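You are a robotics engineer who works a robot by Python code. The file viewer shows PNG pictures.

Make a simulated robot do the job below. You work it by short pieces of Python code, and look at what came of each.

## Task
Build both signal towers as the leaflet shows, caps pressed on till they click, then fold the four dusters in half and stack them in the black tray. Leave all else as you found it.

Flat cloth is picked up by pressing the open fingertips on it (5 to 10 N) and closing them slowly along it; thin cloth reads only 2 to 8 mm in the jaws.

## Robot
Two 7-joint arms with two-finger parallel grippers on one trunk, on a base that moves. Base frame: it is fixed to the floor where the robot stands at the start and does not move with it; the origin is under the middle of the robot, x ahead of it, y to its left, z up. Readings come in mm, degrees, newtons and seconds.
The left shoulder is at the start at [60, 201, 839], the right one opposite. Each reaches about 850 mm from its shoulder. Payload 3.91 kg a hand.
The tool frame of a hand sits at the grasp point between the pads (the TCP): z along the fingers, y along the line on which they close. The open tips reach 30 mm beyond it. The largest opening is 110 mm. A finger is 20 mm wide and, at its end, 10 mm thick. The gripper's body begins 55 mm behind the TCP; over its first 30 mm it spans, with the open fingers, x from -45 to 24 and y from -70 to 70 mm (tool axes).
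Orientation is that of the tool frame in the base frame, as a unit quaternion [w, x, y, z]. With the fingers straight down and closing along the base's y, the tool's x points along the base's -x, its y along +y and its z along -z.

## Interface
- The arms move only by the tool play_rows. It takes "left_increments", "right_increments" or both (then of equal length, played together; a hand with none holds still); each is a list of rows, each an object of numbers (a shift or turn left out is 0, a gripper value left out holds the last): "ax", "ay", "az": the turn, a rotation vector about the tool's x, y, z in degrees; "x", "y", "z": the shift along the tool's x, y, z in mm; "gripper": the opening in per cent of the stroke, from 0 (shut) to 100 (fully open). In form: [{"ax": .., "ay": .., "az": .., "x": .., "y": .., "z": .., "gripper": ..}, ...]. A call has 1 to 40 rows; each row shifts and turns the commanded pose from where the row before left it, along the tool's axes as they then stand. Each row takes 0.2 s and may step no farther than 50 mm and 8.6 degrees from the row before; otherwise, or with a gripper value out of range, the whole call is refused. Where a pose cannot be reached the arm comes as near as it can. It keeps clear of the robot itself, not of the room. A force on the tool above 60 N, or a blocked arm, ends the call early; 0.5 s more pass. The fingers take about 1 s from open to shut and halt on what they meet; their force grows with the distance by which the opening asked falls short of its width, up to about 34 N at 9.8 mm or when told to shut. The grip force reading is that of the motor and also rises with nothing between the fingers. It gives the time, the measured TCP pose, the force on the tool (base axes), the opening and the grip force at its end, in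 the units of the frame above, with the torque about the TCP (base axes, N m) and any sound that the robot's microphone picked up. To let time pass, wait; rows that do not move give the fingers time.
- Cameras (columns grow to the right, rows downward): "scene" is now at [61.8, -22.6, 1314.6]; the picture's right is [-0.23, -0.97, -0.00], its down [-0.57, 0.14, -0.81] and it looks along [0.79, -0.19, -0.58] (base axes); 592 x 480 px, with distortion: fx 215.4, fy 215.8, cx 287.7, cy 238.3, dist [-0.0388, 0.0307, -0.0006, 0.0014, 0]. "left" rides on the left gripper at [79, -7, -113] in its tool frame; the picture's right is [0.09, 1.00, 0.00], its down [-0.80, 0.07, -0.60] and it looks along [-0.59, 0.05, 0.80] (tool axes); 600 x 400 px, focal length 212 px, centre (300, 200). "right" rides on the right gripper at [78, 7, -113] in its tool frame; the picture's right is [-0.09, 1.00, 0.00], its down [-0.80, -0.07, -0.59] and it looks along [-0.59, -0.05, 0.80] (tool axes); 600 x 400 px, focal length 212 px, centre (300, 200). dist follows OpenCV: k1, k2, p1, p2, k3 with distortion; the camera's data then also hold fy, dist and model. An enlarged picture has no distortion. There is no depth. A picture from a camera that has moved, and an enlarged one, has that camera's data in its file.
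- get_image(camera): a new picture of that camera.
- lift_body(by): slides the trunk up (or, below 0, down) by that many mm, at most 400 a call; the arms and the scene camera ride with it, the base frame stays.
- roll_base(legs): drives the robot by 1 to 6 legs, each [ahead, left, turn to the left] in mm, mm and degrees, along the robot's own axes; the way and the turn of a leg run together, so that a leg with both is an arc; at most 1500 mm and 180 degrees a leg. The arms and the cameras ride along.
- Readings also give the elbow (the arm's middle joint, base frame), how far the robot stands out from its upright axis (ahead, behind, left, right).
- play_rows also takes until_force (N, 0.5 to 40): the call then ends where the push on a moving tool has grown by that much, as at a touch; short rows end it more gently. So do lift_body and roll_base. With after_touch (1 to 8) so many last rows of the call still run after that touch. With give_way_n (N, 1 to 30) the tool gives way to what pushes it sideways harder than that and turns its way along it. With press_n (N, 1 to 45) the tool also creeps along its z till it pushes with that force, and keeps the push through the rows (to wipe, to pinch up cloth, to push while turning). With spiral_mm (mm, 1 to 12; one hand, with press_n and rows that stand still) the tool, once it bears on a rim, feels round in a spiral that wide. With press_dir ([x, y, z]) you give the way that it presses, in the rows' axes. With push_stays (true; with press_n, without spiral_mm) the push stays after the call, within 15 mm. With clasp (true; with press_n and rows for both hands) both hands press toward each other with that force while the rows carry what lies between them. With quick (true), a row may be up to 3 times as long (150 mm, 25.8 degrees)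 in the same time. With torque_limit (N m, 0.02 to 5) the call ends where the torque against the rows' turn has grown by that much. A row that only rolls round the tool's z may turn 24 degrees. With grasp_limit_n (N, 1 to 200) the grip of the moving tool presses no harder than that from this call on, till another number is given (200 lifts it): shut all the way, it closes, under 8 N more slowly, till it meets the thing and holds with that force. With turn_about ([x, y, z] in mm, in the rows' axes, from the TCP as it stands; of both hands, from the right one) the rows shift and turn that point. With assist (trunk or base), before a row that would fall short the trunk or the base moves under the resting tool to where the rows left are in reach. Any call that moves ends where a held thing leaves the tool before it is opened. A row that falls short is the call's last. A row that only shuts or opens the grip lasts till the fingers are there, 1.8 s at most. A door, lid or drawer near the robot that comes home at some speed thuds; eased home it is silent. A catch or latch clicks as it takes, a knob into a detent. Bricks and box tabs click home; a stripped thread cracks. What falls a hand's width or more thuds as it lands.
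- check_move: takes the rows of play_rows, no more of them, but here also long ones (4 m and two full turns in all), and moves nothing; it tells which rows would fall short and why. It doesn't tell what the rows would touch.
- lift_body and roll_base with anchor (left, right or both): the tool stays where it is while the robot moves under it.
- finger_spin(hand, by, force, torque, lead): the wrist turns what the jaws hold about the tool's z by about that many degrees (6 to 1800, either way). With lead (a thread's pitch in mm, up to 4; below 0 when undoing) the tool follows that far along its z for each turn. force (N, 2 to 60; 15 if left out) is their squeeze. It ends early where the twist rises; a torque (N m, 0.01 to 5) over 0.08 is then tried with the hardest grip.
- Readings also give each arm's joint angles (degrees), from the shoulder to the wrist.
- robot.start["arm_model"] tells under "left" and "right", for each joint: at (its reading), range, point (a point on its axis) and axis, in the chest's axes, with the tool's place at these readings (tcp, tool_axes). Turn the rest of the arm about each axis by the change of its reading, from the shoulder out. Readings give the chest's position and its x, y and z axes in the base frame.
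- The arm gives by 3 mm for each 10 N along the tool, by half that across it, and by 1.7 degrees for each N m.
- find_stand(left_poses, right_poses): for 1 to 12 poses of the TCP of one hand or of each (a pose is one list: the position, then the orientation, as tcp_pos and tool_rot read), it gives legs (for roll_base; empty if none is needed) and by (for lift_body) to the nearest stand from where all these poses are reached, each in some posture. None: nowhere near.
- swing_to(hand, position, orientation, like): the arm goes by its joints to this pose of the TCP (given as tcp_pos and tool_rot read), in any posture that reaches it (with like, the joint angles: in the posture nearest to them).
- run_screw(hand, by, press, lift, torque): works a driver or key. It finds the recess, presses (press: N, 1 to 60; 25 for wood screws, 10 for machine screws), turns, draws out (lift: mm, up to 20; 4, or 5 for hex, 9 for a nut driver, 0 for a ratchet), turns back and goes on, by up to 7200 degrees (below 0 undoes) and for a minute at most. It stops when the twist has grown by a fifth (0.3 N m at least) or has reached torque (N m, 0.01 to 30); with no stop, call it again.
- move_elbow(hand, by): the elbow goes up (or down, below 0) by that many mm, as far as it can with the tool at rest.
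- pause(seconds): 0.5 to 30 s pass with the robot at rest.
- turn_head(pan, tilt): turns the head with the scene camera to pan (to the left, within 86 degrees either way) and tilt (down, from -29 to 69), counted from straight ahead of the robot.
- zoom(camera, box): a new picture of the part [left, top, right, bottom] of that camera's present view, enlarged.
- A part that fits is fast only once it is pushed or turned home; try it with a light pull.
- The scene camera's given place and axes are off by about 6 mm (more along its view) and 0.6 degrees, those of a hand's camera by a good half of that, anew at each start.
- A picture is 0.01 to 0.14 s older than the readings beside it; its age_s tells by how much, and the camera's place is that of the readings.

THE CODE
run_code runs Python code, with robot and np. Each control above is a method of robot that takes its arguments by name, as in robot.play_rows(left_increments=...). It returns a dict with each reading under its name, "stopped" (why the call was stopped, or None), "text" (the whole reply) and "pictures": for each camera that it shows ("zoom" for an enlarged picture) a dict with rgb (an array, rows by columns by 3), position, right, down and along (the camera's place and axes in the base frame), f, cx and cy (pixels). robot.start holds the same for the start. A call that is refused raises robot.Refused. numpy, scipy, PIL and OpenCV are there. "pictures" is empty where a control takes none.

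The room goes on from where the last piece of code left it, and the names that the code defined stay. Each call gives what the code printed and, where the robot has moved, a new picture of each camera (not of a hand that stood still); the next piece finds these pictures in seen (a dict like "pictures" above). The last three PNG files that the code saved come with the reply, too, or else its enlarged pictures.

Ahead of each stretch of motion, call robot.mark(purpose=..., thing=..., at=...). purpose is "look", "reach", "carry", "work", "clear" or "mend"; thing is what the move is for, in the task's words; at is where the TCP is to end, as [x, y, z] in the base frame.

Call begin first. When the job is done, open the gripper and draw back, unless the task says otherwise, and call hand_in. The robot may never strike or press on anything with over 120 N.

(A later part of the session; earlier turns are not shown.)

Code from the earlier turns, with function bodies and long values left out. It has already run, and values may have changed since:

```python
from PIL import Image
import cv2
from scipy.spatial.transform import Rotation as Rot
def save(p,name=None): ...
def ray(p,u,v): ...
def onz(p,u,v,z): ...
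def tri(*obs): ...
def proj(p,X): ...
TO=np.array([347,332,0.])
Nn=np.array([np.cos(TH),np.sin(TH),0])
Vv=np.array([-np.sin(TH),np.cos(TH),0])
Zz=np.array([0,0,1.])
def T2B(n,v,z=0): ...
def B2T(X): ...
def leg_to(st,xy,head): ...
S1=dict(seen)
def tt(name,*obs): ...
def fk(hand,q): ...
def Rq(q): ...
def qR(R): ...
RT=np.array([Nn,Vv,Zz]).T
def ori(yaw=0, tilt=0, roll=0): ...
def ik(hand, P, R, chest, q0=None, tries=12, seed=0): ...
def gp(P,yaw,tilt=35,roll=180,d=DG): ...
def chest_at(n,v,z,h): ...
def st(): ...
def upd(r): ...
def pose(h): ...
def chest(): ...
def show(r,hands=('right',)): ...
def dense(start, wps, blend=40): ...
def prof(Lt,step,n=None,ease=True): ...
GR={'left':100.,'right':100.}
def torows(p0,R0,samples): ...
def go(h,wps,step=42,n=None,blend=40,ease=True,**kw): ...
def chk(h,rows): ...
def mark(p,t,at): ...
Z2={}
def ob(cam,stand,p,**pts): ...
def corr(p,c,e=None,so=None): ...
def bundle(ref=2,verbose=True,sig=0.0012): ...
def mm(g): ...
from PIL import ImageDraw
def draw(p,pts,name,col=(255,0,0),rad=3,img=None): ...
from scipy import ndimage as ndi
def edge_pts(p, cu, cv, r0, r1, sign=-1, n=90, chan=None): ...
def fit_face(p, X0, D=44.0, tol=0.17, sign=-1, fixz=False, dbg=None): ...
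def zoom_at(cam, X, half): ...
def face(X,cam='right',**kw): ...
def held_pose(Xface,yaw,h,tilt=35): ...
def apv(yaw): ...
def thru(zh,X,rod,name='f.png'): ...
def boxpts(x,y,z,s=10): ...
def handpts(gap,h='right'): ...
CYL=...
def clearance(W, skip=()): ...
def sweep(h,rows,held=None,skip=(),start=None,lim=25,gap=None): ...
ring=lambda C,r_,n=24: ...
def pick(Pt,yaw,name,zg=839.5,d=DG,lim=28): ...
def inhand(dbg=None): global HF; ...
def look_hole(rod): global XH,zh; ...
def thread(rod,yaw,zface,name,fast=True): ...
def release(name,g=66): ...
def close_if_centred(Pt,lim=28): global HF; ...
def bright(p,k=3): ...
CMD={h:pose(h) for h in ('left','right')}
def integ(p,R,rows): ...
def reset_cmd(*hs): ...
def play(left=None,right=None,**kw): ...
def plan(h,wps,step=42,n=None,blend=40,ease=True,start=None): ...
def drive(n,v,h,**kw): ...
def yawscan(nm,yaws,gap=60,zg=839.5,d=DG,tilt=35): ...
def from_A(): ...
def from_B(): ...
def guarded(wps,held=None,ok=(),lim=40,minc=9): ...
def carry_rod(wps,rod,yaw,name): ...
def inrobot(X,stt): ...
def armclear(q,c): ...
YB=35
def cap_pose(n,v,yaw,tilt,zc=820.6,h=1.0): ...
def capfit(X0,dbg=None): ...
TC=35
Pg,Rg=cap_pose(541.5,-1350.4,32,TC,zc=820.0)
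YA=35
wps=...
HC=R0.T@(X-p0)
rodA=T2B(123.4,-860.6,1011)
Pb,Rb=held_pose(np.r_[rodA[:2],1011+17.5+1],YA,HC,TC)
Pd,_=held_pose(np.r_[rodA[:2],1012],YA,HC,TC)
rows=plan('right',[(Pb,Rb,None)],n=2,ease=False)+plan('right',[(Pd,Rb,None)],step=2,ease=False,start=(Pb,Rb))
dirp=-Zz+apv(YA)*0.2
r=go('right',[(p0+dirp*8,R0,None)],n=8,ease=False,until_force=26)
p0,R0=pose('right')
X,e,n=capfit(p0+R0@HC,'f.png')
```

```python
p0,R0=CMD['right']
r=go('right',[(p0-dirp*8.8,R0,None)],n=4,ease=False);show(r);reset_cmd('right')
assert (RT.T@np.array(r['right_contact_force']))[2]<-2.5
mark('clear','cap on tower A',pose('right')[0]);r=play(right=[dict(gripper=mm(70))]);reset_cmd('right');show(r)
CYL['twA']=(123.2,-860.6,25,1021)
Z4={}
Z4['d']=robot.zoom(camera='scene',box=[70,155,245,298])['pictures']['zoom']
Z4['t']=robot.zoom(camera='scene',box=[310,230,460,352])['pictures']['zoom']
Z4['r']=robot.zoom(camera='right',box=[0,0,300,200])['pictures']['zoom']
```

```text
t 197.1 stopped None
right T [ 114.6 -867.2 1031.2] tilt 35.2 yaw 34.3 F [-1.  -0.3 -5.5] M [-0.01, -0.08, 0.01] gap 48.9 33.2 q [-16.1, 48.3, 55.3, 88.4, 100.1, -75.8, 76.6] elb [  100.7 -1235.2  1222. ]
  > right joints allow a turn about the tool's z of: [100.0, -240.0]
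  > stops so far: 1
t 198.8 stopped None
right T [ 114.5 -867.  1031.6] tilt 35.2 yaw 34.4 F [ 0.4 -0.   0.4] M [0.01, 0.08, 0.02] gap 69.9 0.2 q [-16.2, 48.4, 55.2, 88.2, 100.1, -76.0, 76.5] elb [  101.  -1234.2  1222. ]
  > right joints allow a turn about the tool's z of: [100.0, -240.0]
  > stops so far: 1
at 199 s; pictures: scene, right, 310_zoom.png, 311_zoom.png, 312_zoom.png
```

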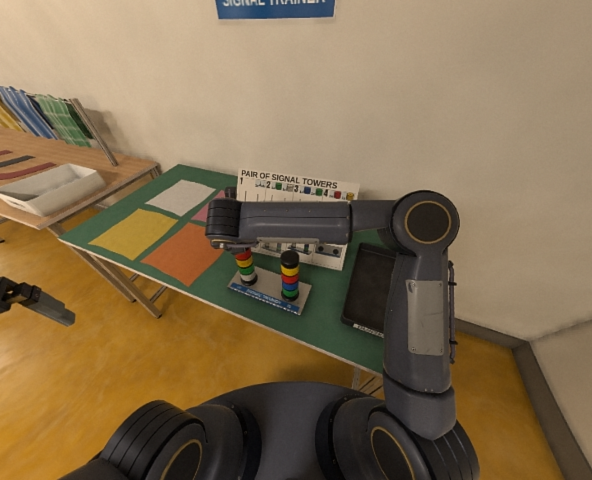

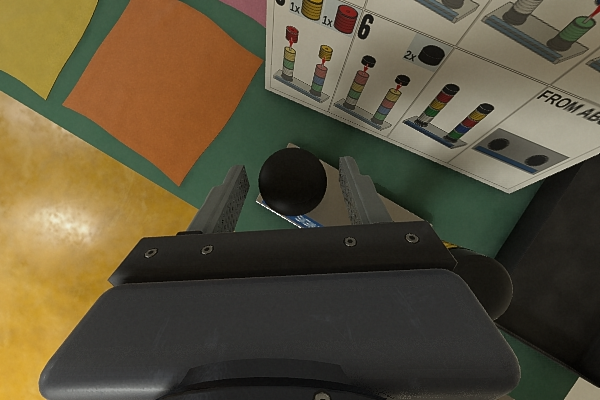

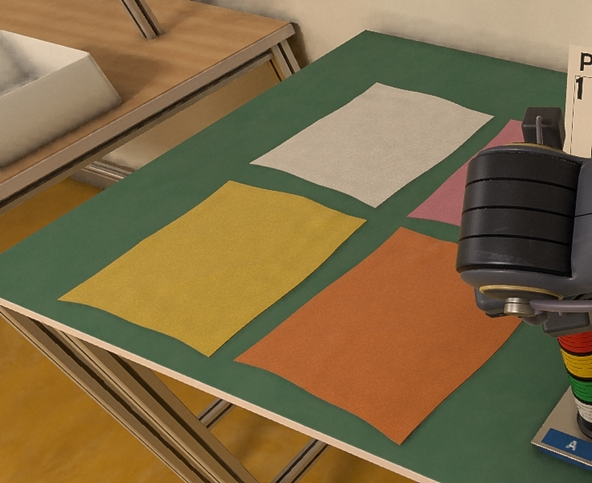

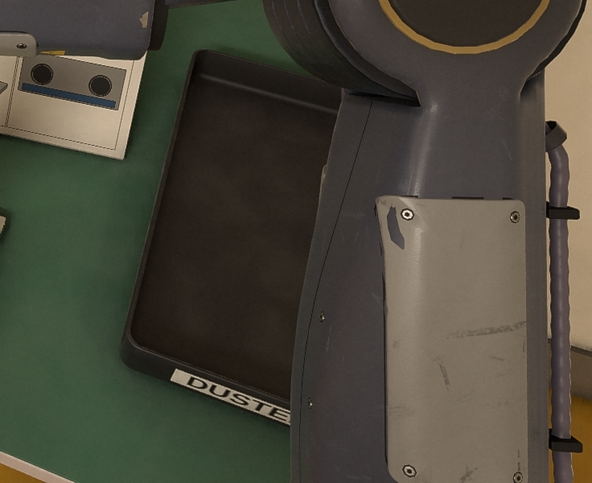

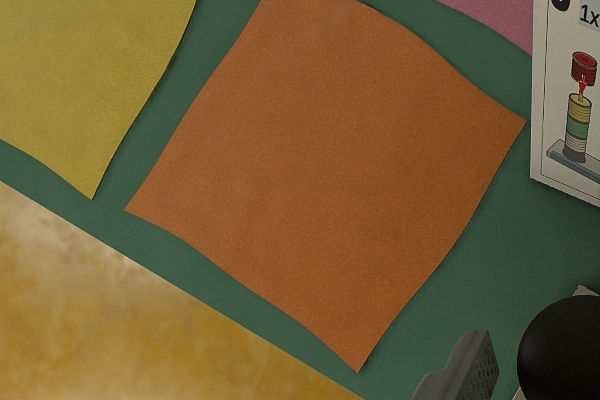

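```python
def projN(p,X):
    X=X-p['position'];c=np.stack([X@p['right'],X@p['down'],X@p['along']],-1);x=c[...,0]/c[...,2];y=c[...,1]/c[...,2]
    if p.get('dist') is not None:
        k1,k2,p1,p2,k3=p['dist'];r2=x*x+y*y;k=1+k1*r2+k2*r2*r2
        x,y=x*k+2*p1*x*y+p2*(r2+2*x*x),y*k+p1*(r2+2*y*y)+2*p2*x*y
    u=p['cx']+p['f']*x;v=p['cy']+p.get('fy',p['f'])*y;u[c[...,2]<=0]=-9
    return u.astype(np.float32),v.astype(np.float32)
def ortho(p,nr,vr,z=820,s=1.0,name=None,grid=50,gain=1.3):
    n=np.arange(nr[1],nr[0],-1/s);v=np.arange(vr[1],vr[0],-1/s);N_,V_=np.meshgrid(n,v,indexing='ij')
    X=TO+N_[...,None]*Nn+V_[...,None]*Vv+z*Zz;u,w=projN(p,X)
    im=cv2.remap(p['rgb'],u,w,cv2.INTER_LINEAR)
    if name:
        I=Image.fromarray(np.clip(im*gain,0,255).astype(np.uint8));d=ImageDraw.Draw(I,'RGBA')
        for a in range(int(np.ceil(nr[0]/grid))*grid,int(nr[1]),grid): y=(nr[1]-a)*s;d.line([0,y,I.width,y],fill=(255,255,255,60));d.text((2,y-10),str(a),fill='white')
        for a in range(int(np.ceil(vr[0]/grid))*grid,int(vr[1]),grid): x=(vr[1]-a)*s;d.line([x,0,x,I.height],fill=(255,255,255,60));d.text((x+2,2),str(a),fill='white')
        I.save(name)
    return im
ortho(corr(Z2['left'],'scene'),(-30,760),(-800,30),name='o1.png')
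ortho(corr(S1['left'],'left'),(-30,760),(-800,30),name='o2.png')
ortho(corr(Z4['t'],'scene'),(40,470),(-1440,-1100),z=856,s=1.5,name='o3.png')
d=corr(Z4['d'],'scene')
for nm,uvs in dict(yellow=[(57,299),(208,357),(367,220),(230,180)],orange=[(233,361),(400,444),(400,227)],white=[(249,164),(375,208),(494,116),(378,83)],pink=[(407,217),(511,120)]).items():
    print(nm,[B2T(onz(d,*uv,820))[:2] for uv in uvs])
d=corr(Z4['r'],'right');print('orange',[B2T(onz(d,*uv,820))[:2] for uv in [(125,209),(359,373),(526,122)]])
```

```text
yellow [array([  22.2, -150.8]), array([  27.1, -400.1]), array([ 280.1, -397.8]), array([ 275. , -149.3])]
orange [array([  33.7, -431.1]), array([  20. , -678.3]), array([ 285.5, -449.3])]
white [array([ 314. , -143.1]), array([ 304.2, -389.9]), array([ 556.6, -404.7]), array([ 567.8, -158.7])]
pink [array([ 305.5, -444.1]), array([ 557. , -436.8])]
orange [array([  38.7, -432.7]), array([  21.8, -680.2]), array([ 271.6, -698.5])]
at 199 s; pictures: o1.png, o2.png, o3.png
```

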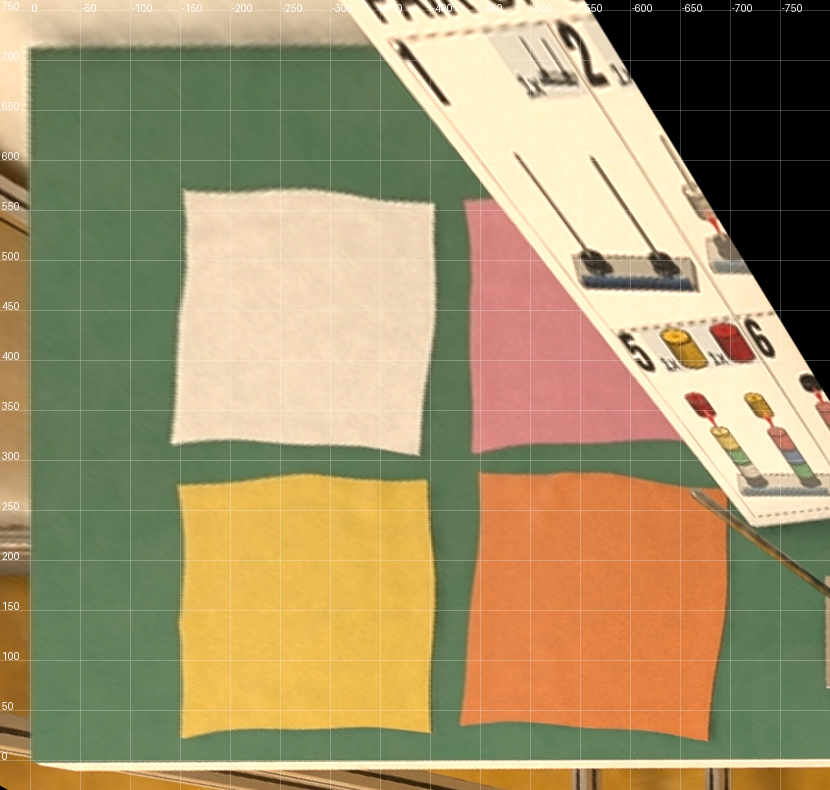

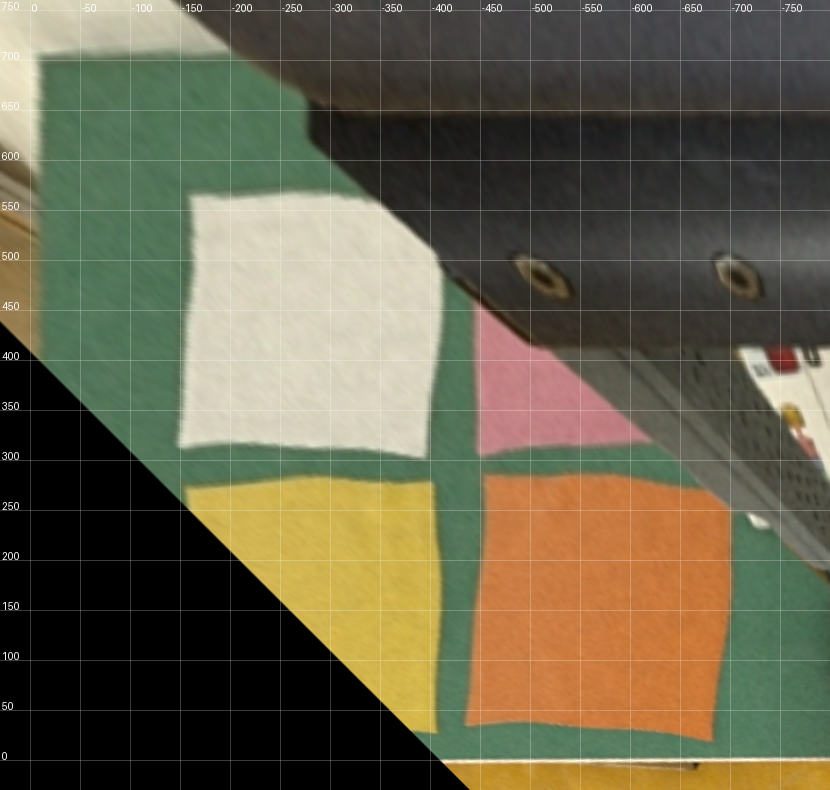

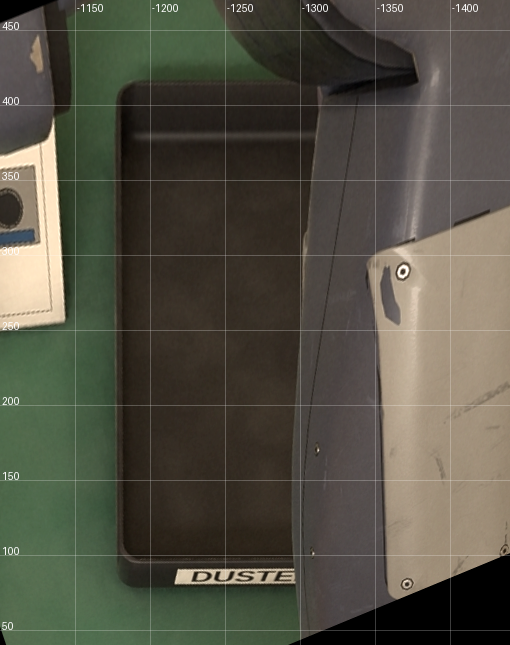

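```python
def down(cam_az,lean=0,lean_az=0):
    # fingers down; tool x (camera side) toward cam_az (table axes); body leaning by lean toward lean_az
    R=ori(cam_az-180,0,0);ax=np.cross(Zz,apv(lean_az))
    return Rot.from_rotvec(ax*np.radians(lean)).as_matrix()@R
CZ=1070
seq=[('orange',(-240,-560,0),(155,-460,848),(155,-665,848),0,0),('white',(-235,-275,0),(437,-172,848),(437,-377,848),0,0),('carry',(-240,-560,0),(100,-460,1060),(100,-665,1060),0,0),
     ('tray hi',(-310,-1290,20),(150,-1250,990),(357,-1250,990),90,0),('tray lo',(-310,-1290,20),(150,-1325,848),(357,-1325,848),90,25)]
for nm,sd,pl,pr,rot,lean in seq:
    c=chest_at(sd[0],sd[1],CZ,sd[2]);print('--',nm)
    for h,p,az,q0s in (('left',pl,90+rot,[[-20,30,-10,90,-20,90,60]]),('right',pr,-90+rot,[[-10,40,20,90,-40,80,-60],[-10,40,40,90,120,-80,120]])):
        for q0 in q0s:
            o=ik(h,T2B(*p),down(az,lean,-90),c,q0=q0,tries=1)
            print(h,[(round(m),q.round(),B2T(c[0]+c[1]@fk(h,q)[2][3])) for m,q in o])
```

```text
-- orange
left [(37, array([-14.,  45.,   1., 115., -39.,  32., -40.]), array([  48.7, -331.1, 1316.5]))]
right [(37, array([-16.,  44.,  -2., 115., -36.,  31., -43.]), array([  45.5, -783.1, 1320.2]))]
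right [(25, array([ -6.,  45.,   9., 115., 132., -36., 147.]), array([  54.7, -817.9, 1305.7]))]
-- white
left [(32, array([-10.,  78.,  -7.,  34., -14.,  71., -77.]), array([ 149.9, -103.4, 1153.7]))]
right [(32, array([-10.,  78.,  -7.,  34., -14.,  71., -77.]), array([ 149.9, -445.5, 1154. ]))]
right [(32, array([  4.,  84.,  48.,  34., 111., -82., 116.]), array([ 158.9, -511.1, 1097.3]))]
-- carry
left [(38, array([-42.,  13., -14., 114., -16.,  65., -53.]), array([-126.9, -291.5, 1397. ]))]
right [(38, array([-19.,  12.,  12., 114., -21.,  67., -49.]), array([-115.9, -853. , 1389. ]))]
right [(18, array([ 21.,  20.,  60., 114., 146., -73., 145.]), array([ -73.4, -908.2, 1354.9]))]
-- tray hi
left [(50, array([-47.,  54., -10.,  74.,  -8.,  65.,  25.]), array([ -107.8, -1131.6,  1324.9]))]
right [(30, array([   7.,   59.,   31.,   48.,  -46.,   85., -141.]), array([  115.8, -1445.9,  1222. ]))]
right [(24, array([ 12.,  63.,  50.,  48., 118., -91.,  43.]), array([  129.6, -1463.5,  1191.1]))]
-- tray lo
left [(33, array([-58.,  85., -11.,  54., -21.,  74.,  44.]), array([  -67.1, -1259. ,  1197.8]))]
right [(23, array([  42.,   71.,   59.,   66.,  -56.,   63., -149.]), array([  118.8, -1601.1,  1101.8]))]
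right [(42, array([ 45.,  76.,  70.,  66., 112., -69.,  34.]), array([  117. , -1608.1,  1066.4]))]
at 199 s; pictures: none, as the robot has not moved
```

```python
def plan2(lw,rw,step=42,n=None,blend=40,ease=True,start=None):
    s=start or {}
    if n is None: n=max(len(plan('left',lw,step,None,blend,ease,s.get('left'))),len(plan('right',rw,step,None,blend,ease,s.get('right'))))
    return plan('left',lw,step,n,blend,ease,s.get('left')),plan('right',rw,step,n,blend,ease,s.get('right'))
def chk2(L,R):
    t=robot.check_move(left_increments=L,right_increments=R)['text'];print(t);return t.startswith('every row')
BOTH=('left','right')
reset_cmd()
c=chest();hd=st()['robot x, y, heading'][2]-15
def crel(a,l,z): c=chest();X=c[0]+c[1]@[a,l,0];X[2]=z;return X
p0,R0=CMD['right']
PL,PR=crel(370,105,1085),crel(370,-105,1085)
lw=[(PL,down(90+hd),mm(50))]
rw=[(p0+[0,0,55],R0,None,25),(PR,down(-90+hd),mm(50))]
L,R=plan2(lw,rw);print(len(L),B2T(PL),B2T(PR));chk2(L,R);sweep('right',R,lim=50);sweep('left',L,lim=50)
tl=integ(*CMD['left'],L);tr_=integ(*CMD['right'],R)
from scipy.spatial import cKDTree
def handgap(tl,tr_,g=60):
    return [round(cKDTree(a[0]+handpts(g,'left')@a[1].T).query(b[0]+handpts(g)@b[1].T)[0].min()) for a,b in zip(tl,tr_)]
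print(handgap(tl,tr_))
```

```text
18 [  29.3 -917.2 1085. ] [  117.4 -1107.8  1085. ]
every row is in reach
18 rows; near: {'rodA': (31, 0), 'rodB': (39, 8), 'twA': (10, 1), 'twB': (28, 9)}
18 rows; near: {}
[210, 203, 185, 167, 154, 142, 132, 127, 120, 104, 90, 80, 75, 72, 71, 70, 70, 70, 70]
at 199 s; pictures: scene
```

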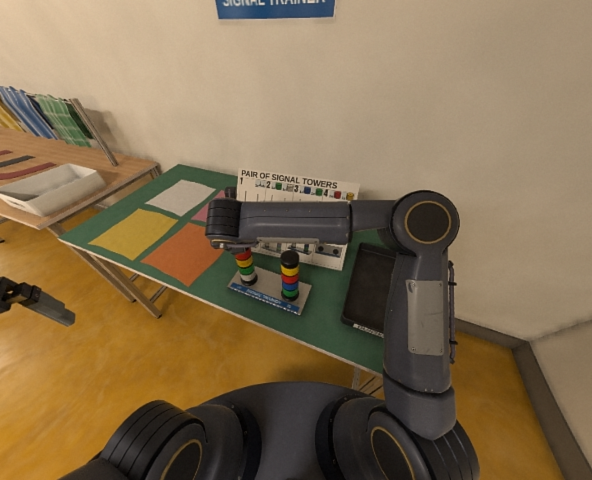

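```python
mark('reach','orange duster',PR);r=play(left=L,right=R);show(r,BOTH)
mark('reach','orange duster',T2B(105,-665,1165))
r=upd(robot.lift_body(by=80));reset_cmd()
r=drive(-265,-560,0);show(r,BOTH);print(B2T(r['chest position']),r['robot x, y, heading'])
r=upd(robot.turn_head(pan=0,tilt=54))
```

```text
t 203.6 stopped None
left T [  28.8 -917.8 1085.7] tilt 0.1 yaw 49.9 F [ 0.   0.1 -0.3] M [-0.01, 0.0, 0.0] gap 49.9 0.1 q [-42.4, 10.8, -12.0, 94.1, -15.1, 85.7, -57.1] elb [-281.1 -875.1 1314. ]
right T [  119.3 -1108.3  1084.6] tilt 0.6 yaw 161.9 F [-0.  -0.4  0.1] M [0.06, 0.0, -0.01] gap 49.9 0.1 q [11.5, 16.7, 53.9, 93.6, 152.5, -91.0, 135.5] elb [   17.1 -1404.3  1285. ]
  > left joints allow a turn about the tool's z of: [120.0, -300.0]
  > right joints allow a turn about the tool's z of: [40.0, -330.0]
  > stops so far: 1
t 208.9 stopped None
left T [  93.  -450.4 1165.6] tilt 0.2 yaw -6.9 F [ 0.1 -0.  -0.1] M [0.01, 0.01, 0.0] gap 49.9 0.1 q [-45.6, 11.0, -15.7, 94.1, -14.5, 85.6, -57.7] elb [-176.1 -290.3 1395. ]
right T [  99.7 -661.3 1164.8] tilt 0.6 yaw 139.6 F [ 0.  -0.3  0.2] M [0.05, -0.0, 0.0] gap 49.9 0.0 q [11.7, 16.7, 54.1, 93.6, 152.5, -91.0, 135.5] elb [-112.5 -891.2 1365. ]
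  > stops so far: 1
[-273.5 -564.  1066.9] [229.4, -285.3, 16.1]
at 210 s; pictures: scene, right, left
```

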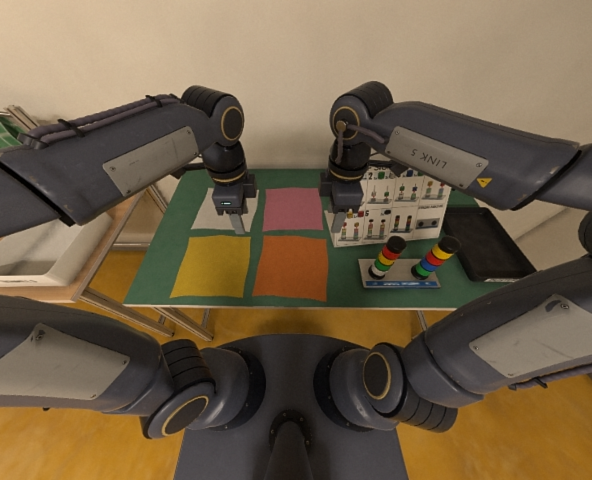

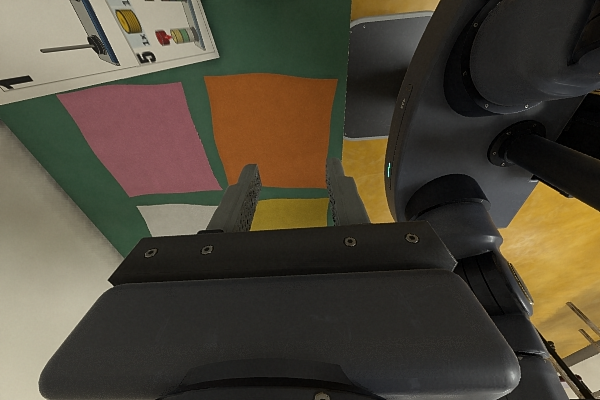

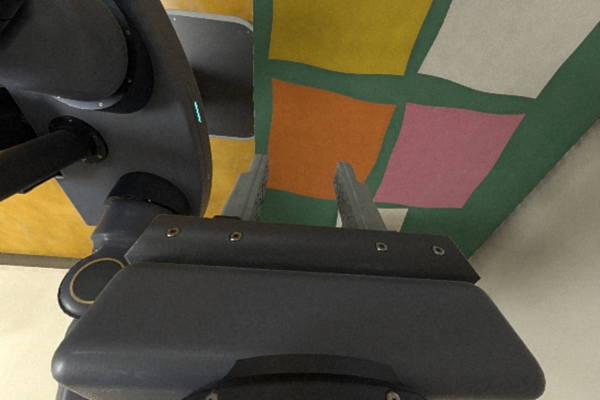

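```python
S5=dict(seen);Z5={}
Z5['s']=robot.zoom(camera='scene',box=[160,170,350,325])['pictures']['zoom']
Z5['tw']=robot.zoom(camera='scene',box=[350,215,470,312])['pictures']['zoom'];save(Z5['tw'],'tw.png')
Z5['r']=robot.zoom(camera='right',box=[40,30,360,243])['pictures']['zoom']
Z5['l']=robot.zoom(camera='left',box=[245,30,545,230])['pictures']['zoom']
nr,vr=(0,600),(-740,-120)
ims=[ortho(corr(Z5[k],c),nr,vr,z=819.5,s=1.0,name=f'o{k}.png') for k,c in (('s','scene'),('r','right'),('l','left'))]
Image.fromarray(np.hstack([np.array(Image.open(f'o{k}.png'))[:,a:] for k,a in (('s',0),('r',270),('l',270))])).save('o.png')
import os
for k in 'srl': os.remove(f'o{k}.png')
def mask_col(im,name):
    hsv=cv2.cvtColor(cv2.GaussianBlur(im,(0,0),1),cv2.COLOR_RGB2HSV).astype(int);h,s_,v=hsv[...,0],hsv[...,1],hsv[...,2]
    m={'orange':(h>=5)&(h<=16)&(s_>140)&(v>45),'yellow':(h>=18)&(h<=30)&(s_>150)&(v>50),'pink':((h>=160)|(h<=4))&(s_>55)&(v>50),'white':(s_<85)&(v>85)}[name]
    return m
def blob(m,seed):
    lab,k=ndi.label(ndi.binary_opening(m,iterations=2));l=lab[seed] or np.argmax(np.bincount(lab.ravel())[1:])+1
    return ndi.binary_fill_holes(lab==l)
def corners(im,name,nr,vr,seed,s=1.0):
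    m=blob(mask_col(im,name),(int((nr[1]-seed[0])*s),int((vr[1]-seed[1])*s)));i,j=np.nonzero(m);n=nr[1]-i/s;v=vr[1]-j/s
    out=[np.array([n[k],v[k]]) for k in (np.argmax(-n+v),np.argmax(-n-v),np.argmax(n-v),np.argmax(n+v))]
    return np.array(out),np.array([n.mean(),v.mean()]),m.sum()/s/s
for im in ims:
    for nm,sd in (('orange',(200,-560)),('pink',(430,-560))):
        cs,ce,ar=corners(im,nm,nr,vr,sd);print(nm,cs.tolist(),ce,round(ar))
cs,ce,ar=corners(ims[0],'yellow',nr,vr,(150,-270));print(cs.tolist(),ce,ar)
```

```text
orange [[38.0, -431.0], [22.0, -680.0], [272.0, -696.0], [287.0, -452.0]] [ 157.6 -567.6] 62820
pink [[312.0, -444.0], [321.0, -690.0], [569.0, -681.0], [559.0, -440.0]] [ 443.1 -566.2] 61498
orange [[39.0, -435.0], [23.0, -681.0], [271.0, -697.0], [286.0, -462.0]] [ 153.4 -575. ] 58341
pink [[310.0, -446.0], [320.0, -693.0], [567.0, -683.0], [556.0, -442.0]] [ 441.2 -568.3] 61093
orange [[38.0, -434.0], [34.0, -683.0], [217.0, -696.0], [286.0, -455.0]] [ 149.7 -559.8] 54886
pink [[310.0, -446.0], [320.0, -692.0], [567.0, -683.0], [557.0, -440.0]] [ 441.5 -567.8] 61497
[[26.0, -152.0], [31.0, -401.0], [281.0, -394.0], [275.0, -151.0]] [ 156.1 -277.3] 62592.0
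at 210 s; pictures: tw.png, o.png
```

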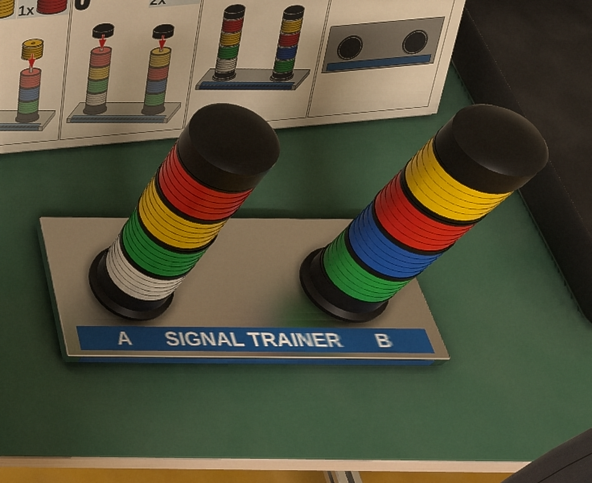

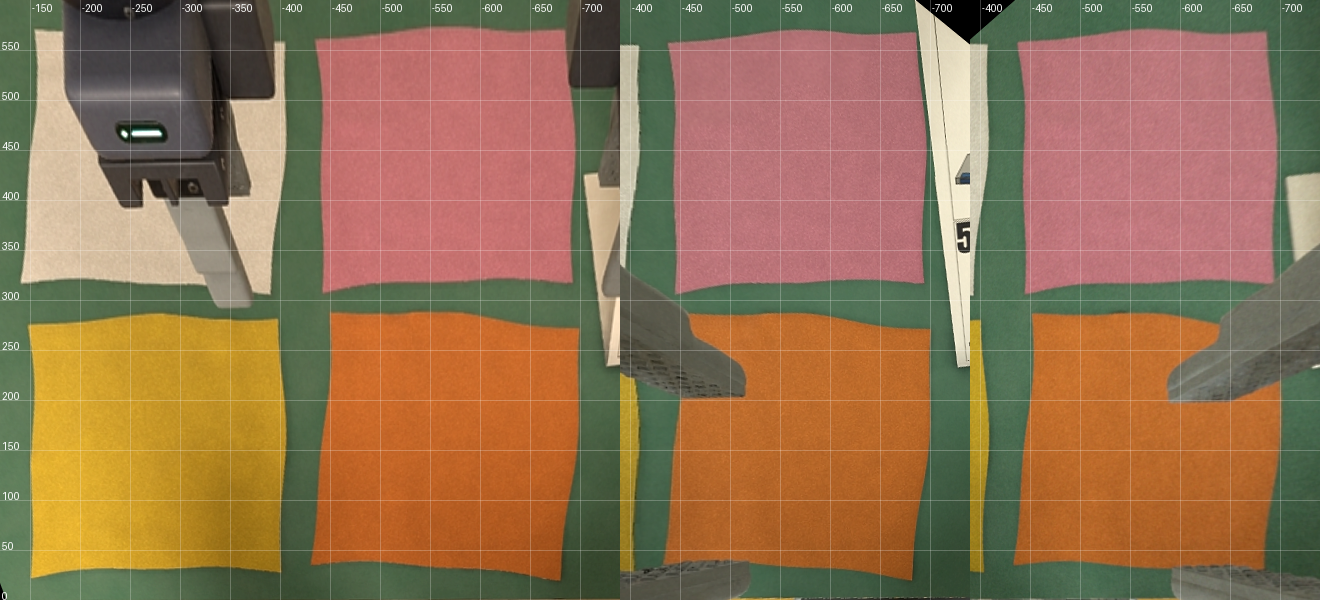

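```python
def pinch_poses(cs,inset=25):
    # cs: FL,FR,BR,BL in table axes
    cs=np.array(cs,float);a=(cs[0]+cs[3])/2;b=(cs[1]+cs[2])/2;d=(a-b)/np.linalg.norm(a-b);m=(a+b)/2
    az=np.degrees(np.arctan2(d[1],d[0]));half=125-inset
    return m+d*half,m-d*half,az
pl,pr,az=pinch_poses([[39,-434],[24,-683],[272,-699],[287,-452]]);print(pl,pr,az)
PL,PR=T2B(*pl,854),T2B(*pr,854);RL,RR=down(az),down(az-180)
L,R=plan2([(PL+[0,0,70],RL,mm(52)),(PL,RL,None)],[(PR+[0,0,70],RR,mm(52)),(PR,RR,None)],step=38)
assert chk2(L,R);sweep('right',R,lim=60)
mark('reach','orange duster',PR);r=play(left=L,right=R);show(r,BOTH)
mark('work','orange duster',PR-[0,0,5])
r=play(left=[{'z':0}]*3,right=[{'z':0}]*3,press_n=7);show(r,BOTH)
```

```text
[ 161.5 -467.2] [ 149.5 -666.8] 86.53874612204585
every row is in reach
11 rows; near: {'twA': (45, 10)}
t 212.6 stopped None
left T [ 161.4 -467.5  853.8] tilt 0.2 yaw -144.1 F [ 0.  -0.3  0.1] M [0.05, -0.01, 0.0] gap 52.9 0.2 q [-28.0, 48.2, -16.4, 105.6, -12.5, 33.8, -67.4] elb [   4.1 -390.4 1319. ]
right T [ 149.5 -666.5  853.4] tilt 0.2 yaw 125.8 F [-0.1 -0.2  0. ] M [0.04, -0.02, 0.0] gap 52.9 0.1 q [11.1, 48.7, 30.7, 110.5, 118.8, -49.8, 157.0] elb [  41.2 -881.7 1260. ]
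  > left joints allow a turn about the tool's z of: [140.0, -300.0]
  > right joints allow a turn about the tool's z of: [50.0, -330.0]
  > stops so far: 1
t 213.9 stopped None
left T [ 160.8 -467.3  851.5] tilt 0.2 yaw 80.8 F [-0.7  0.8  7.9] M [0.07, -0.05, 0.02] gap 51.1 0.1 q [-28.0, 48.7, -16.5, 105.6, -12.8, 33.3, -67.3] elb [   5.8 -391.8 1318. ]
right T [ 149.5 -666.9  851.5] tilt 0.2 yaw 80.8 F [-1.  -0.5 10.3] M [-0.05, 0.03, -0.01] gap 51.6 0.0 q [11.0, 49.0, 30.3, 110.3, 118.5, -49.6, 157.1] elb [  42.4 -881.  1259. ]
  > left joints allow a turn about the tool's z of: [140.0, -300.0]
  > right joints allow a turn about the tool's z of: [50.0, -330.0]
  > stops so far: 1
at 214 s; pictures: scene, right, left
```

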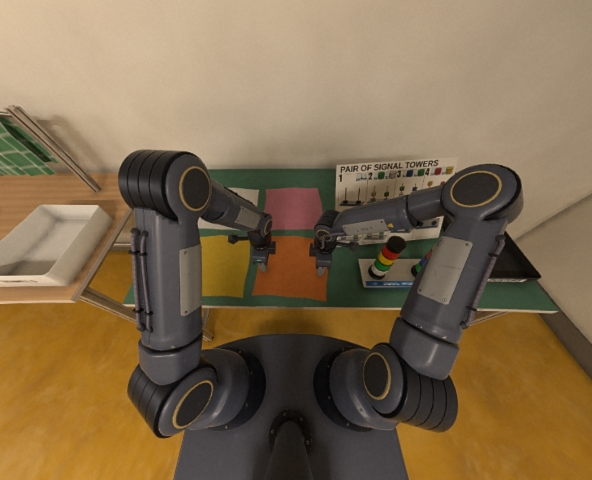

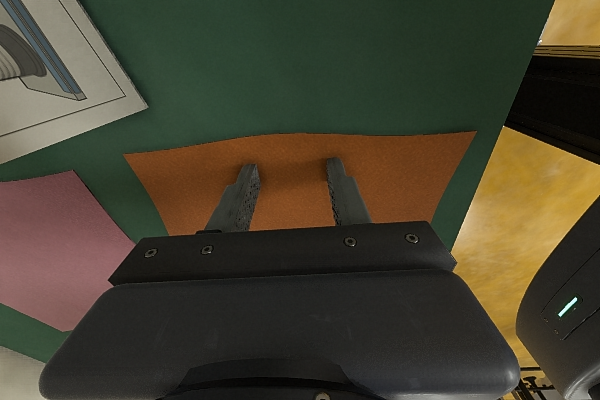

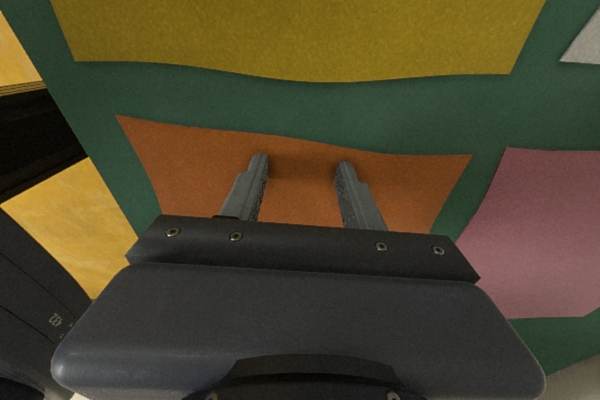

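```python
CL=[{'z':0,'gripper':mm(g)} for g in (46,40,34,28,22,16,9,0,0,0)]
r=play(left=CL,right=CL,press_n=7);show(r,BOTH)
def hz(cam,box=[170,90,430,263]): return robot.zoom(camera=cam,box=box)['pictures']['zoom']
a=hz('left');b=hz('right');Image.fromarray(np.hstack([bright(a,1.5)['rgb'],bright(b,1.5)['rgb']])).save('h.png')
```

```text
t 224.1 stopped None
left T [ 161.8 -467.8  851.5] tilt 0.2 yaw 35.7 F [-0.  -0.8  7.1] M [-0.01, 0.03, -0.02] gap 3.0 34.5 q [-28.2, 48.7, -16.6, 105.6, -13.0, 33.2, -67.0] elb [   5.5 -392.8 1318. ]
right T [ 149.7 -666.2  851.7] tilt 0.2 yaw 35.8 F [-0.3 -0.1  7.5] M [0.06, 0.0, 0.02] gap 2.5 7.7 q [10.7, 48.9, 30.2, 110.5, 118.3, -49.5, 157.4] elb [  42.  -878.8 1260. ]
  > left joints allow a turn about the tool's z of: [140.0, -300.0]
  > right joints allow a turn about the tool's z of: [50.0, -330.0]
  > stops so far: 1
at 224 s; pictures: scene, right, left, h.png
```

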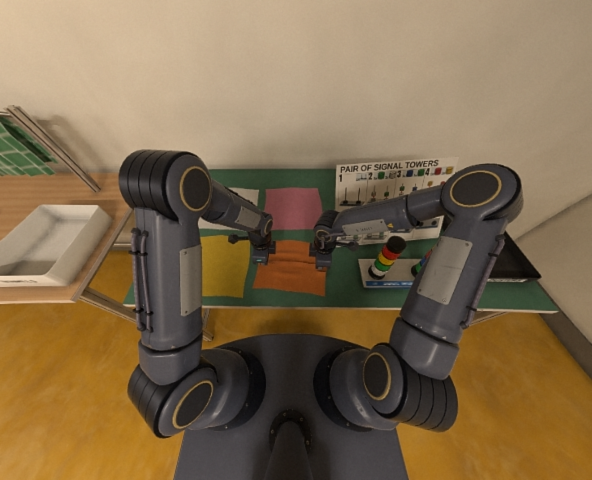

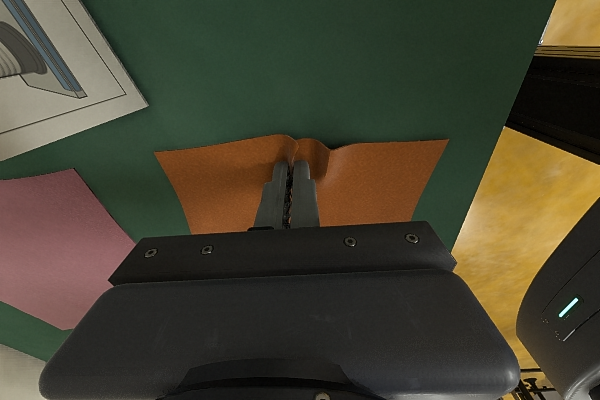

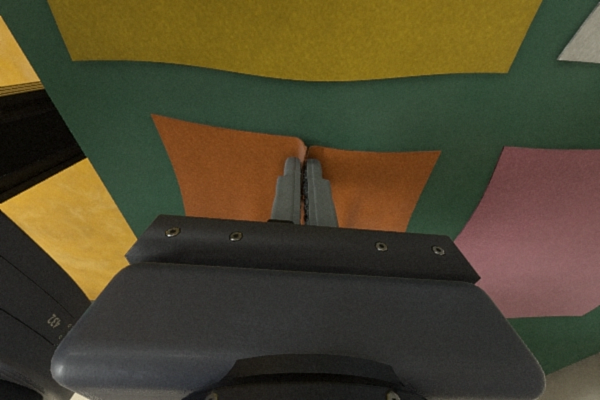

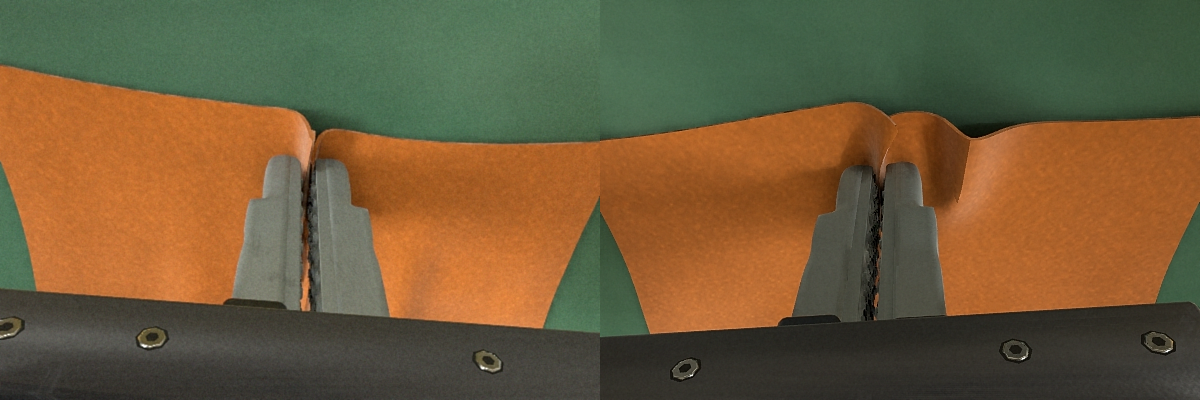

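```python
reset_cmd()
zs=robot.zoom(camera='scene',box=[225,215,355,321])['pictures']['zoom'];save(zs,'s0.png')
r=play(left=[{'gripper':0}],right=[{'gripper':0}],grasp_limit_n=200);show(r,BOTH)
(pl0,Rl0),(pr0,Rr0)=CMD['left'],CMD['right']
L,R=plan2([(pl0+[0,0,165],Rl0,None)],[(pr0+[0,0,165],Rr0,None)],step=20)
mark('work','fold the orange duster',pr0+[0,0,165]);r=play(left=L,right=R);show(r,BOTH)
def hands_pic(box=[130,60,470,287],name='h.png'):
    a=hz('left',box);b=hz('right',box);Image.fromarray(np.hstack([bright(a,1.5)['rgb'],bright(b,1.5)['rgb']])).save(name);return a,b
hands_pic();zs=robot.zoom(camera='scene',box=[215,190,365,312])['pictures']['zoom'];save(zs,'s1.png')
```

```text
t 224.4 stopped None
left T [ 161.8 -467.8  851.5] tilt 0.2 yaw 35.7 F [ 0.2 -0.9  7.2] M [-0.02, 0.06, -0.02] gap 3.0 34.1 q [-28.2, 48.7, -16.6, 105.6, -13.0, 33.2, -67.0] elb [   5.5 -392.8 1318. ]
right T [ 149.7 -666.2  851.7] tilt 0.2 yaw 35.8 F [-0.5 -0.2  7.5] M [0.07, -0.03, 0.02] gap 2.5 7.7 q [10.7, 48.9, 30.2, 110.5, 118.3, -49.5, 157.4] elb [  42.  -878.8 1260. ]
  > left joints allow a turn about the tool's z of: [140.0, -300.0]
  > right joints allow a turn about the tool's z of: [50.0, -330.0]
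  > stops so far: 1
t 227.0 stopped None
left T [ 161.5 -467.5 1015. ] tilt 0.3 yaw 62.3 F [-0.3 -1.1 -0.2] M [-0.03, -0.01, -0.02] gap 2.9 34.1 q [-34.4, 29.4, -15.0, 99.1, -13.5, 60.2, -66.5] elb [ -83.2 -345.2 1375. ]
right T [ 150.1 -667.2 1015.2] tilt 0.2 yaw -9.2 F [ 0.3  0.6 -0.1] M [0.1, 0.02, -0.02] gap 2.5 7.3 q [12.2, 30.9, 43.9, 103.7, 138.7, -70.1, 144.2] elb [ -38.8 -894.4 1327. ]
  > left joints allow a turn about the tool's z of: [120.0, -300.0]
  > right joints allow a turn about the tool's z of: [30.0, -340.0]
  > stops so far: 1
at 228 s; pictures: scene, right, left, s0.png, h.png, s1.png
```

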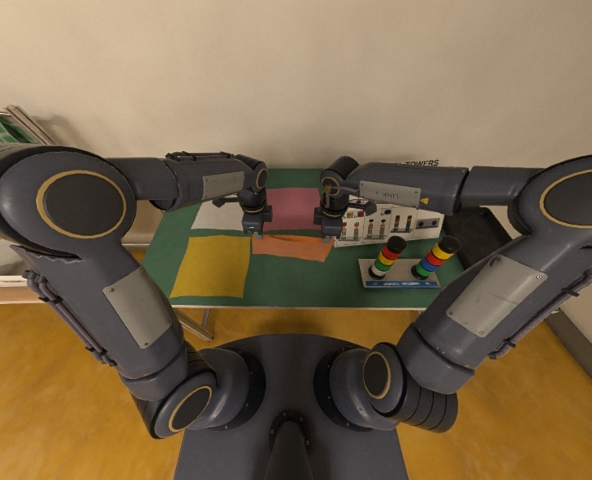

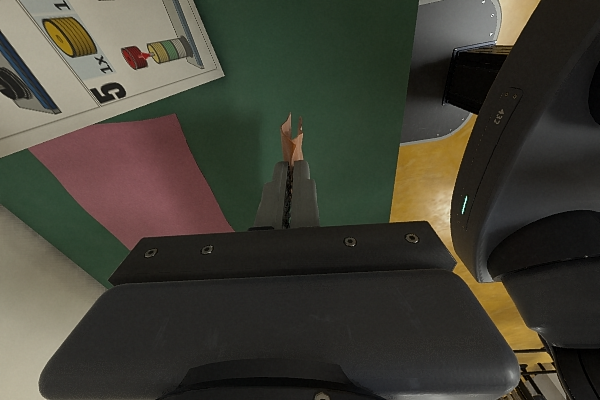

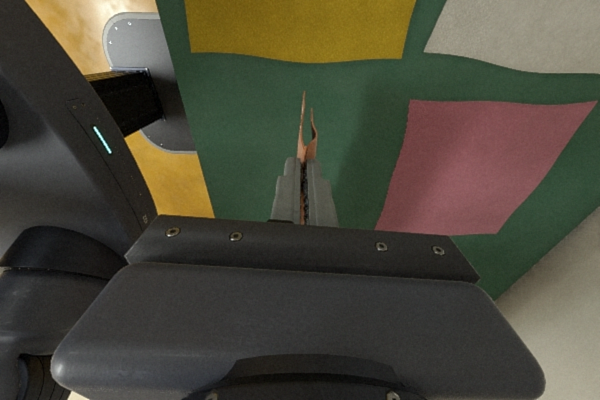

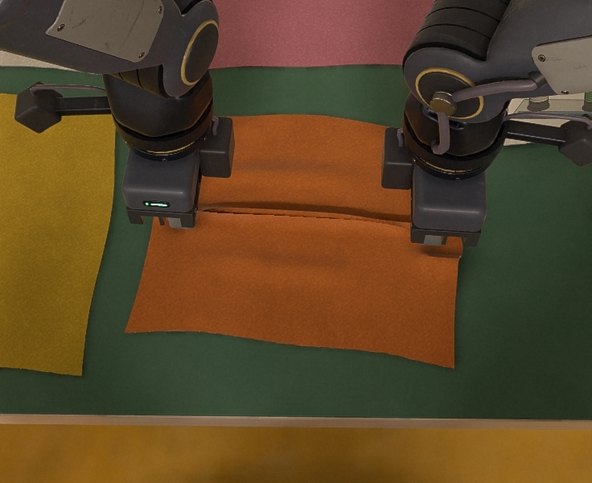

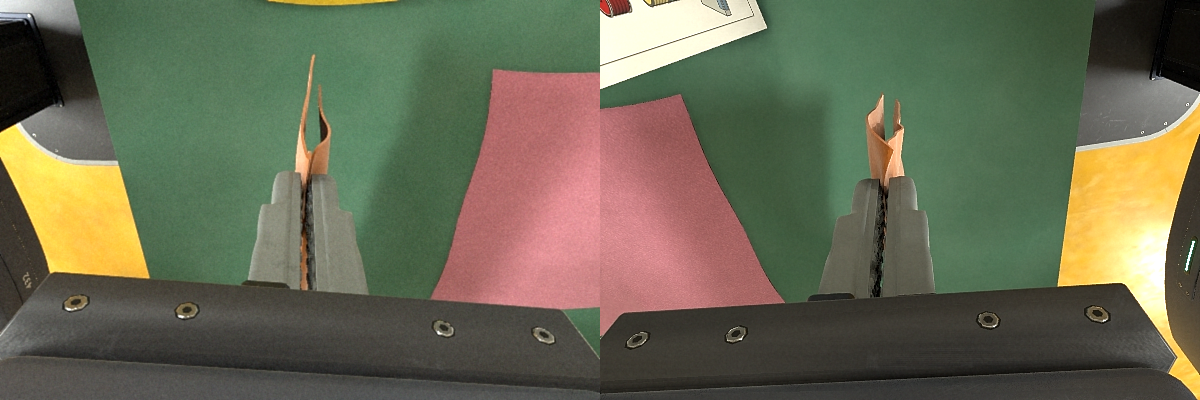

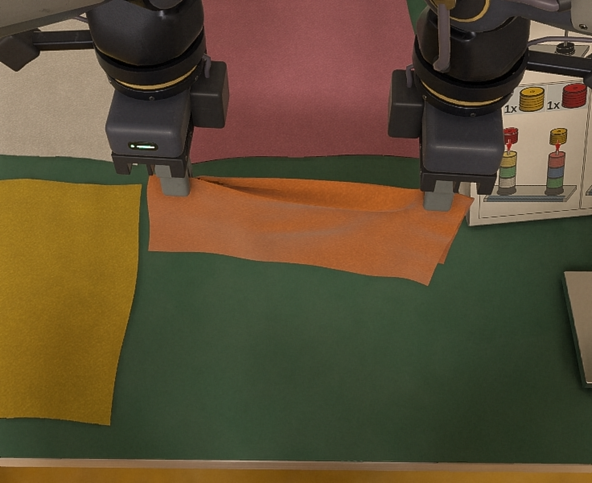

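```python
def onplane(p,u,v,P0,nrm): o,d=ray(p,u,v);return o+d*((P0-o)@nrm)/(d@nrm)
pl0,pr0=pose('left')[0],pose('right')[0];e=(pl0-pr0)/np.linalg.norm(pl0-pr0);nn=np.cross(e,Zz)
q=corr(zs,'scene')
for nm,uv in dict(nearL=(149,250),nearR=(429,285),farR=(444,264),topL=(148,177),topR=(473,199),mid=(290,262),midtop=(300,183),tipL=(175,196),tipR=(436,210)).items():
    print(nm,B2T(onplane(q,*uv,pl0,nn)))
a,b=hands_pic()
print('nearL',tri((q,149,250),(corr(a,'left'),314,54)));print(B2T(tri((q,149,250),(corr(a,'left'),314,54))[0]))
print('nearR',B2T(tri((q,429,285),(corr(b,'right'),298,101))[0]),'farR',B2T(tri((q,444,264),(corr(b,'right'),283,94))[0]))
```

```text
nearL [ 163.7 -428.1  882.6]
nearR [ 149.6 -677.2  850.8]
farR [ 149.1 -685.3  888.7]
topL [ 162.9 -443.4  992.4]
topR [ 148.6 -693.6  987.2]
mid [ 156.7 -552.6  876.5]
midtop [ 156.2 -561.3  995.6]
tipL [ 161.8 -461.6  968.6]
tipR [ 150.1 -667.8  969.6]
nearL (array([619.5, -38.8, 878.7]), [1.8, 1.8])
[ 167.2 -428.7  878.7]
nearR [ 145.7 -674.9  859.4] farR [ 153.7 -686.1  882. ]
at 228 s; pictures: h.png
```

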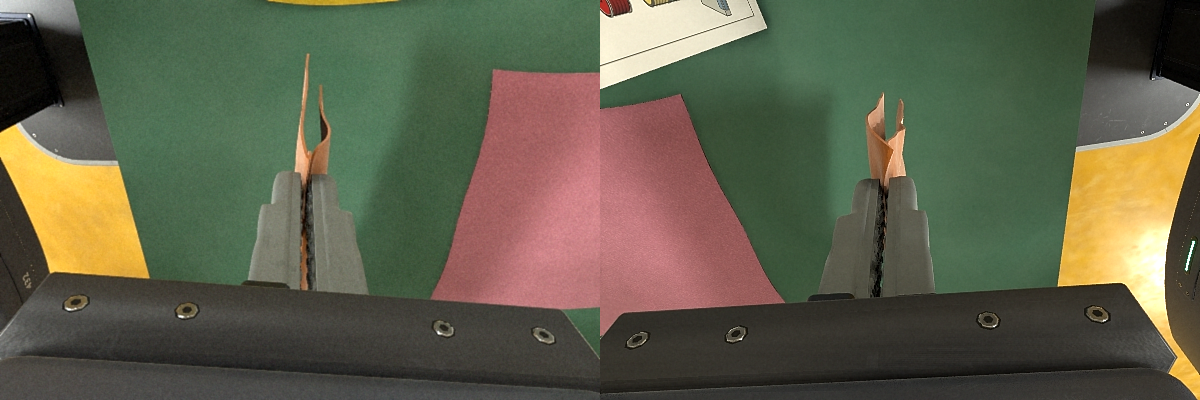

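```python
def fr(az,lean=0):
    # frame of the pair: y toward the left hand; az = table heading of its x; lean = bodies toward its -x
    return RT@Rot.from_euler('z',az,degrees=True).as_matrix()@Rot.from_euler('y',-lean,degrees=True).as_matrix()
def pair_now(C=None):
    C=C or CMD;tl=C['left'][0]+C['left'][1]@[0,0,30];tr_=C['right'][0]+C['right'][1]@[0,0,30]
    y=(tl-tr_);d=np.linalg.norm(y);y/=d;z=-(C['left'][1][:,2]+C['right'][1][:,2]);z-=y*(z@y);z/=np.linalg.norm(z)
    return (tl+tr_)/2,np.array([np.cross(y,z),y,z]).T,d
OL=RT.T@down(90);OR=RT.T@down(-90)
def plan_pair(wps,step=30,n=None,blend=40,ease=True,C=None,span=None):
    # wps: (tip midpoint, frame, grip or None[,blend])
    C=C or CMD;M,Fm,d=pair_now(C);at,Lt=dense((M,Fm,GR['left']),wps,blend);useg=any(w[2] is not None for w in wps)
    ss=prof(Lt,step,n,ease);out=[]
    for h,O_,sg in (('left',OL,1),('right',OR,-1)):
        R_in=Fm.T@C[h][1];e=Rot.from_matrix(R_in.T@O_).as_rotvec();sm=[]
        for s in ss:
            p,Fq,g=at(s);u=min(1,s/Lt*1.5);Rh=Fq@R_in@Rot.from_rotvec(e*u).as_matrix();dd=d if span is None else d+(span-d)*u
            sm.append((p+Fq[:,1]*sg*dd/2-Rh@[0,0,30],Rh,g if useg else None))
        out.append(torows(*C[h],sm))
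    return out
def moved(C,frm,to):
    # poses after the base goes from stand frm to stand to (n,v,heading in table axes)
    Rz=Rot.from_euler('z',to[2]-frm[2],degrees=True).as_matrix();a=T2B(*frm[:2]);b=T2B(*to[:2])
    return {h:(Rz@(C[h][0]-a)+b,Rz@C[h][1]) for h in C}
def stand(): x,y,h=st()['robot x, y, heading'];t=B2T([x,y,0]);return (t[0],t[1],h-15)
def arc(frm,to,u):
    dth=np.radians(to[2]-frm[2]);d=complex(to[0]-frm[0],to[1]-frm[1])
    k=u if abs(dth)<1e-4 else (np.exp(1j*dth*u)-1)/(np.exp(1j*dth)-1);p=complex(*frm[:2])+d*k
    return (p.real,p.imag,frm[2]+(to[2]-frm[2])*u)
def drive_clear(C,frm,to,hang=130):
    best={}
    for u in np.linspace(0,1,41):
        D=moved(C,frm,arc(frm,to,u));M,Fm,d=pair_now(D)
        W=[D[h][0]+handpts(5 if hang else GR[h]*1.1,h)@D[h][1].T for h in D]
        if hang: W.append(np.array([M+Fm[:,1]*a-Zz*b for a in np.linspace(-140,140,15) for b in np.linspace(0,hang,8)]))
        for k,v in clearance((np.vstack(W)-TO)@RT).items(): best[k]=min(best.get(k,1e9),round(v))
    return {k:v for k,v in best.items() if v<70}
TS=(-305,-1290,20)
s_=stand();print(s_)
Mc=crel(325,0,1010)
L,R=plan_pair([(Mc,fr(s_[2]),None)]);print(len(L));chk2(L,R)
C1={'left':integ(*CMD['left'],L)[-1],'right':integ(*CMD['right'],R)[-1]}
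print(drive_clear(C1,s_,TS))
C2=moved(C1,s_,TS)
lay=[(T2B(150,-1245,1005),fr(72,8),None,60),(T2B(257,-1212,975),fr(90,25),None,0),(T2B(257,-1325,828),fr(90,25),None)]
L2,R2=plan_pair(lay,C=C2);print(len(L2))
for h,rows in (('left',L2),('right',R2)): sweep(h,rows,start=C2[h],gap=4,lim=60)
c=chest_at(TS[0],TS[1],1067,TS[2])
for h,rows in (('left',L2),('right',R2)):
    q0=st()[h+'_joint angles']
    for k,(p,R_) in enumerate(integ(*C2[h],rows)):
        if k%3==0 or k==len(rows):
            o=ik(h,p,R_,c,q0=q0,tries=1)
            if o: q0=o[0][1];print(h,k,q0.round(),B2T(c[0]+c[1]@fk(h,q0)[2][3]))
            else: print(h,k,'none')
```

```text
(np.float64(-273.3877556178907), np.float64(-565.9254854468143), 1.1000000000000014)
6
every row is in reach
{'twA': 56, 'twB': 64, 'tray': 52, 'plate': 55}
23
23 rows; near: {'tray': (-34, 22)}
23 rows; near: {'tray': (-34, 22)}
left 0 [-40.  12. -11. 118. -17.  62. -51.] [-294.1 -994.6 1393.2]
left 3 [-43.  15. -10. 116. -18.  61. -35.] [ -276.6 -1006.4  1394.3]
left 6 [-47.  22.  -8. 111. -19.  61. -13.] [ -246.3 -1030.2  1393.5]
left 9 [-51.  30.  -7. 103. -19.  63.   7.] [ -211.9 -1066.1  1387.5]
left 12 [-57.  41. -13.  91. -18.  67.  20.] [ -174.4 -1122.9  1369.7]
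left 15 [-62.  59. -26.  72. -13.  75.  25.] [ -130.2 -1202.4  1319.6]
left 18 [-60.  70. -22.  64. -15.  76.  33.] [  -97.1 -1232.3  1271.9]
left 21 [-59.  80. -14.  55. -19.  76.  41.] [  -72.7 -1255.5  1218.3]
left 23 [-59.  85. -12.  50. -20.  77.  43.] [  -65.3 -1265.8  1191.5]
right 0 [ 18.  19.  57. 118. 146. -69. 147.] [  -32.4 -1554.4  1355.5]
right 3 [ 28.  27.  64. 113. 138. -73. 134.] [    2.9 -1572.8  1327. ]
right 6 [ 33.  36.  68. 104. 129. -77. 114.] [   39.8 -1586.   1289.3]
right 9 [ 34.  42.  68.  94. 125. -80.  93.] [   66.9 -1585.1  1259.2]
right 12 [ 32.  51.  68.  81. 121. -80.  72.] [   99.  -1572.9  1218.3]
right 15 [ 29.  65.  73.  63. 117. -80.  51.] [  134.3 -1543.8  1154.2]
right 18 [ 35.  70.  74.  64. 115. -76.  43.] [  134.6 -1569.3  1115.6]
right 21 [ 44.  73.  72.  67. 114. -71.  37.] [  121.7 -1608.   1082.7]
right 23 [ 47.  75.  71.  68. 113. -70.  34.] [  115.8 -1620.2  1069.5]
at 228 s; pictures: scene
```

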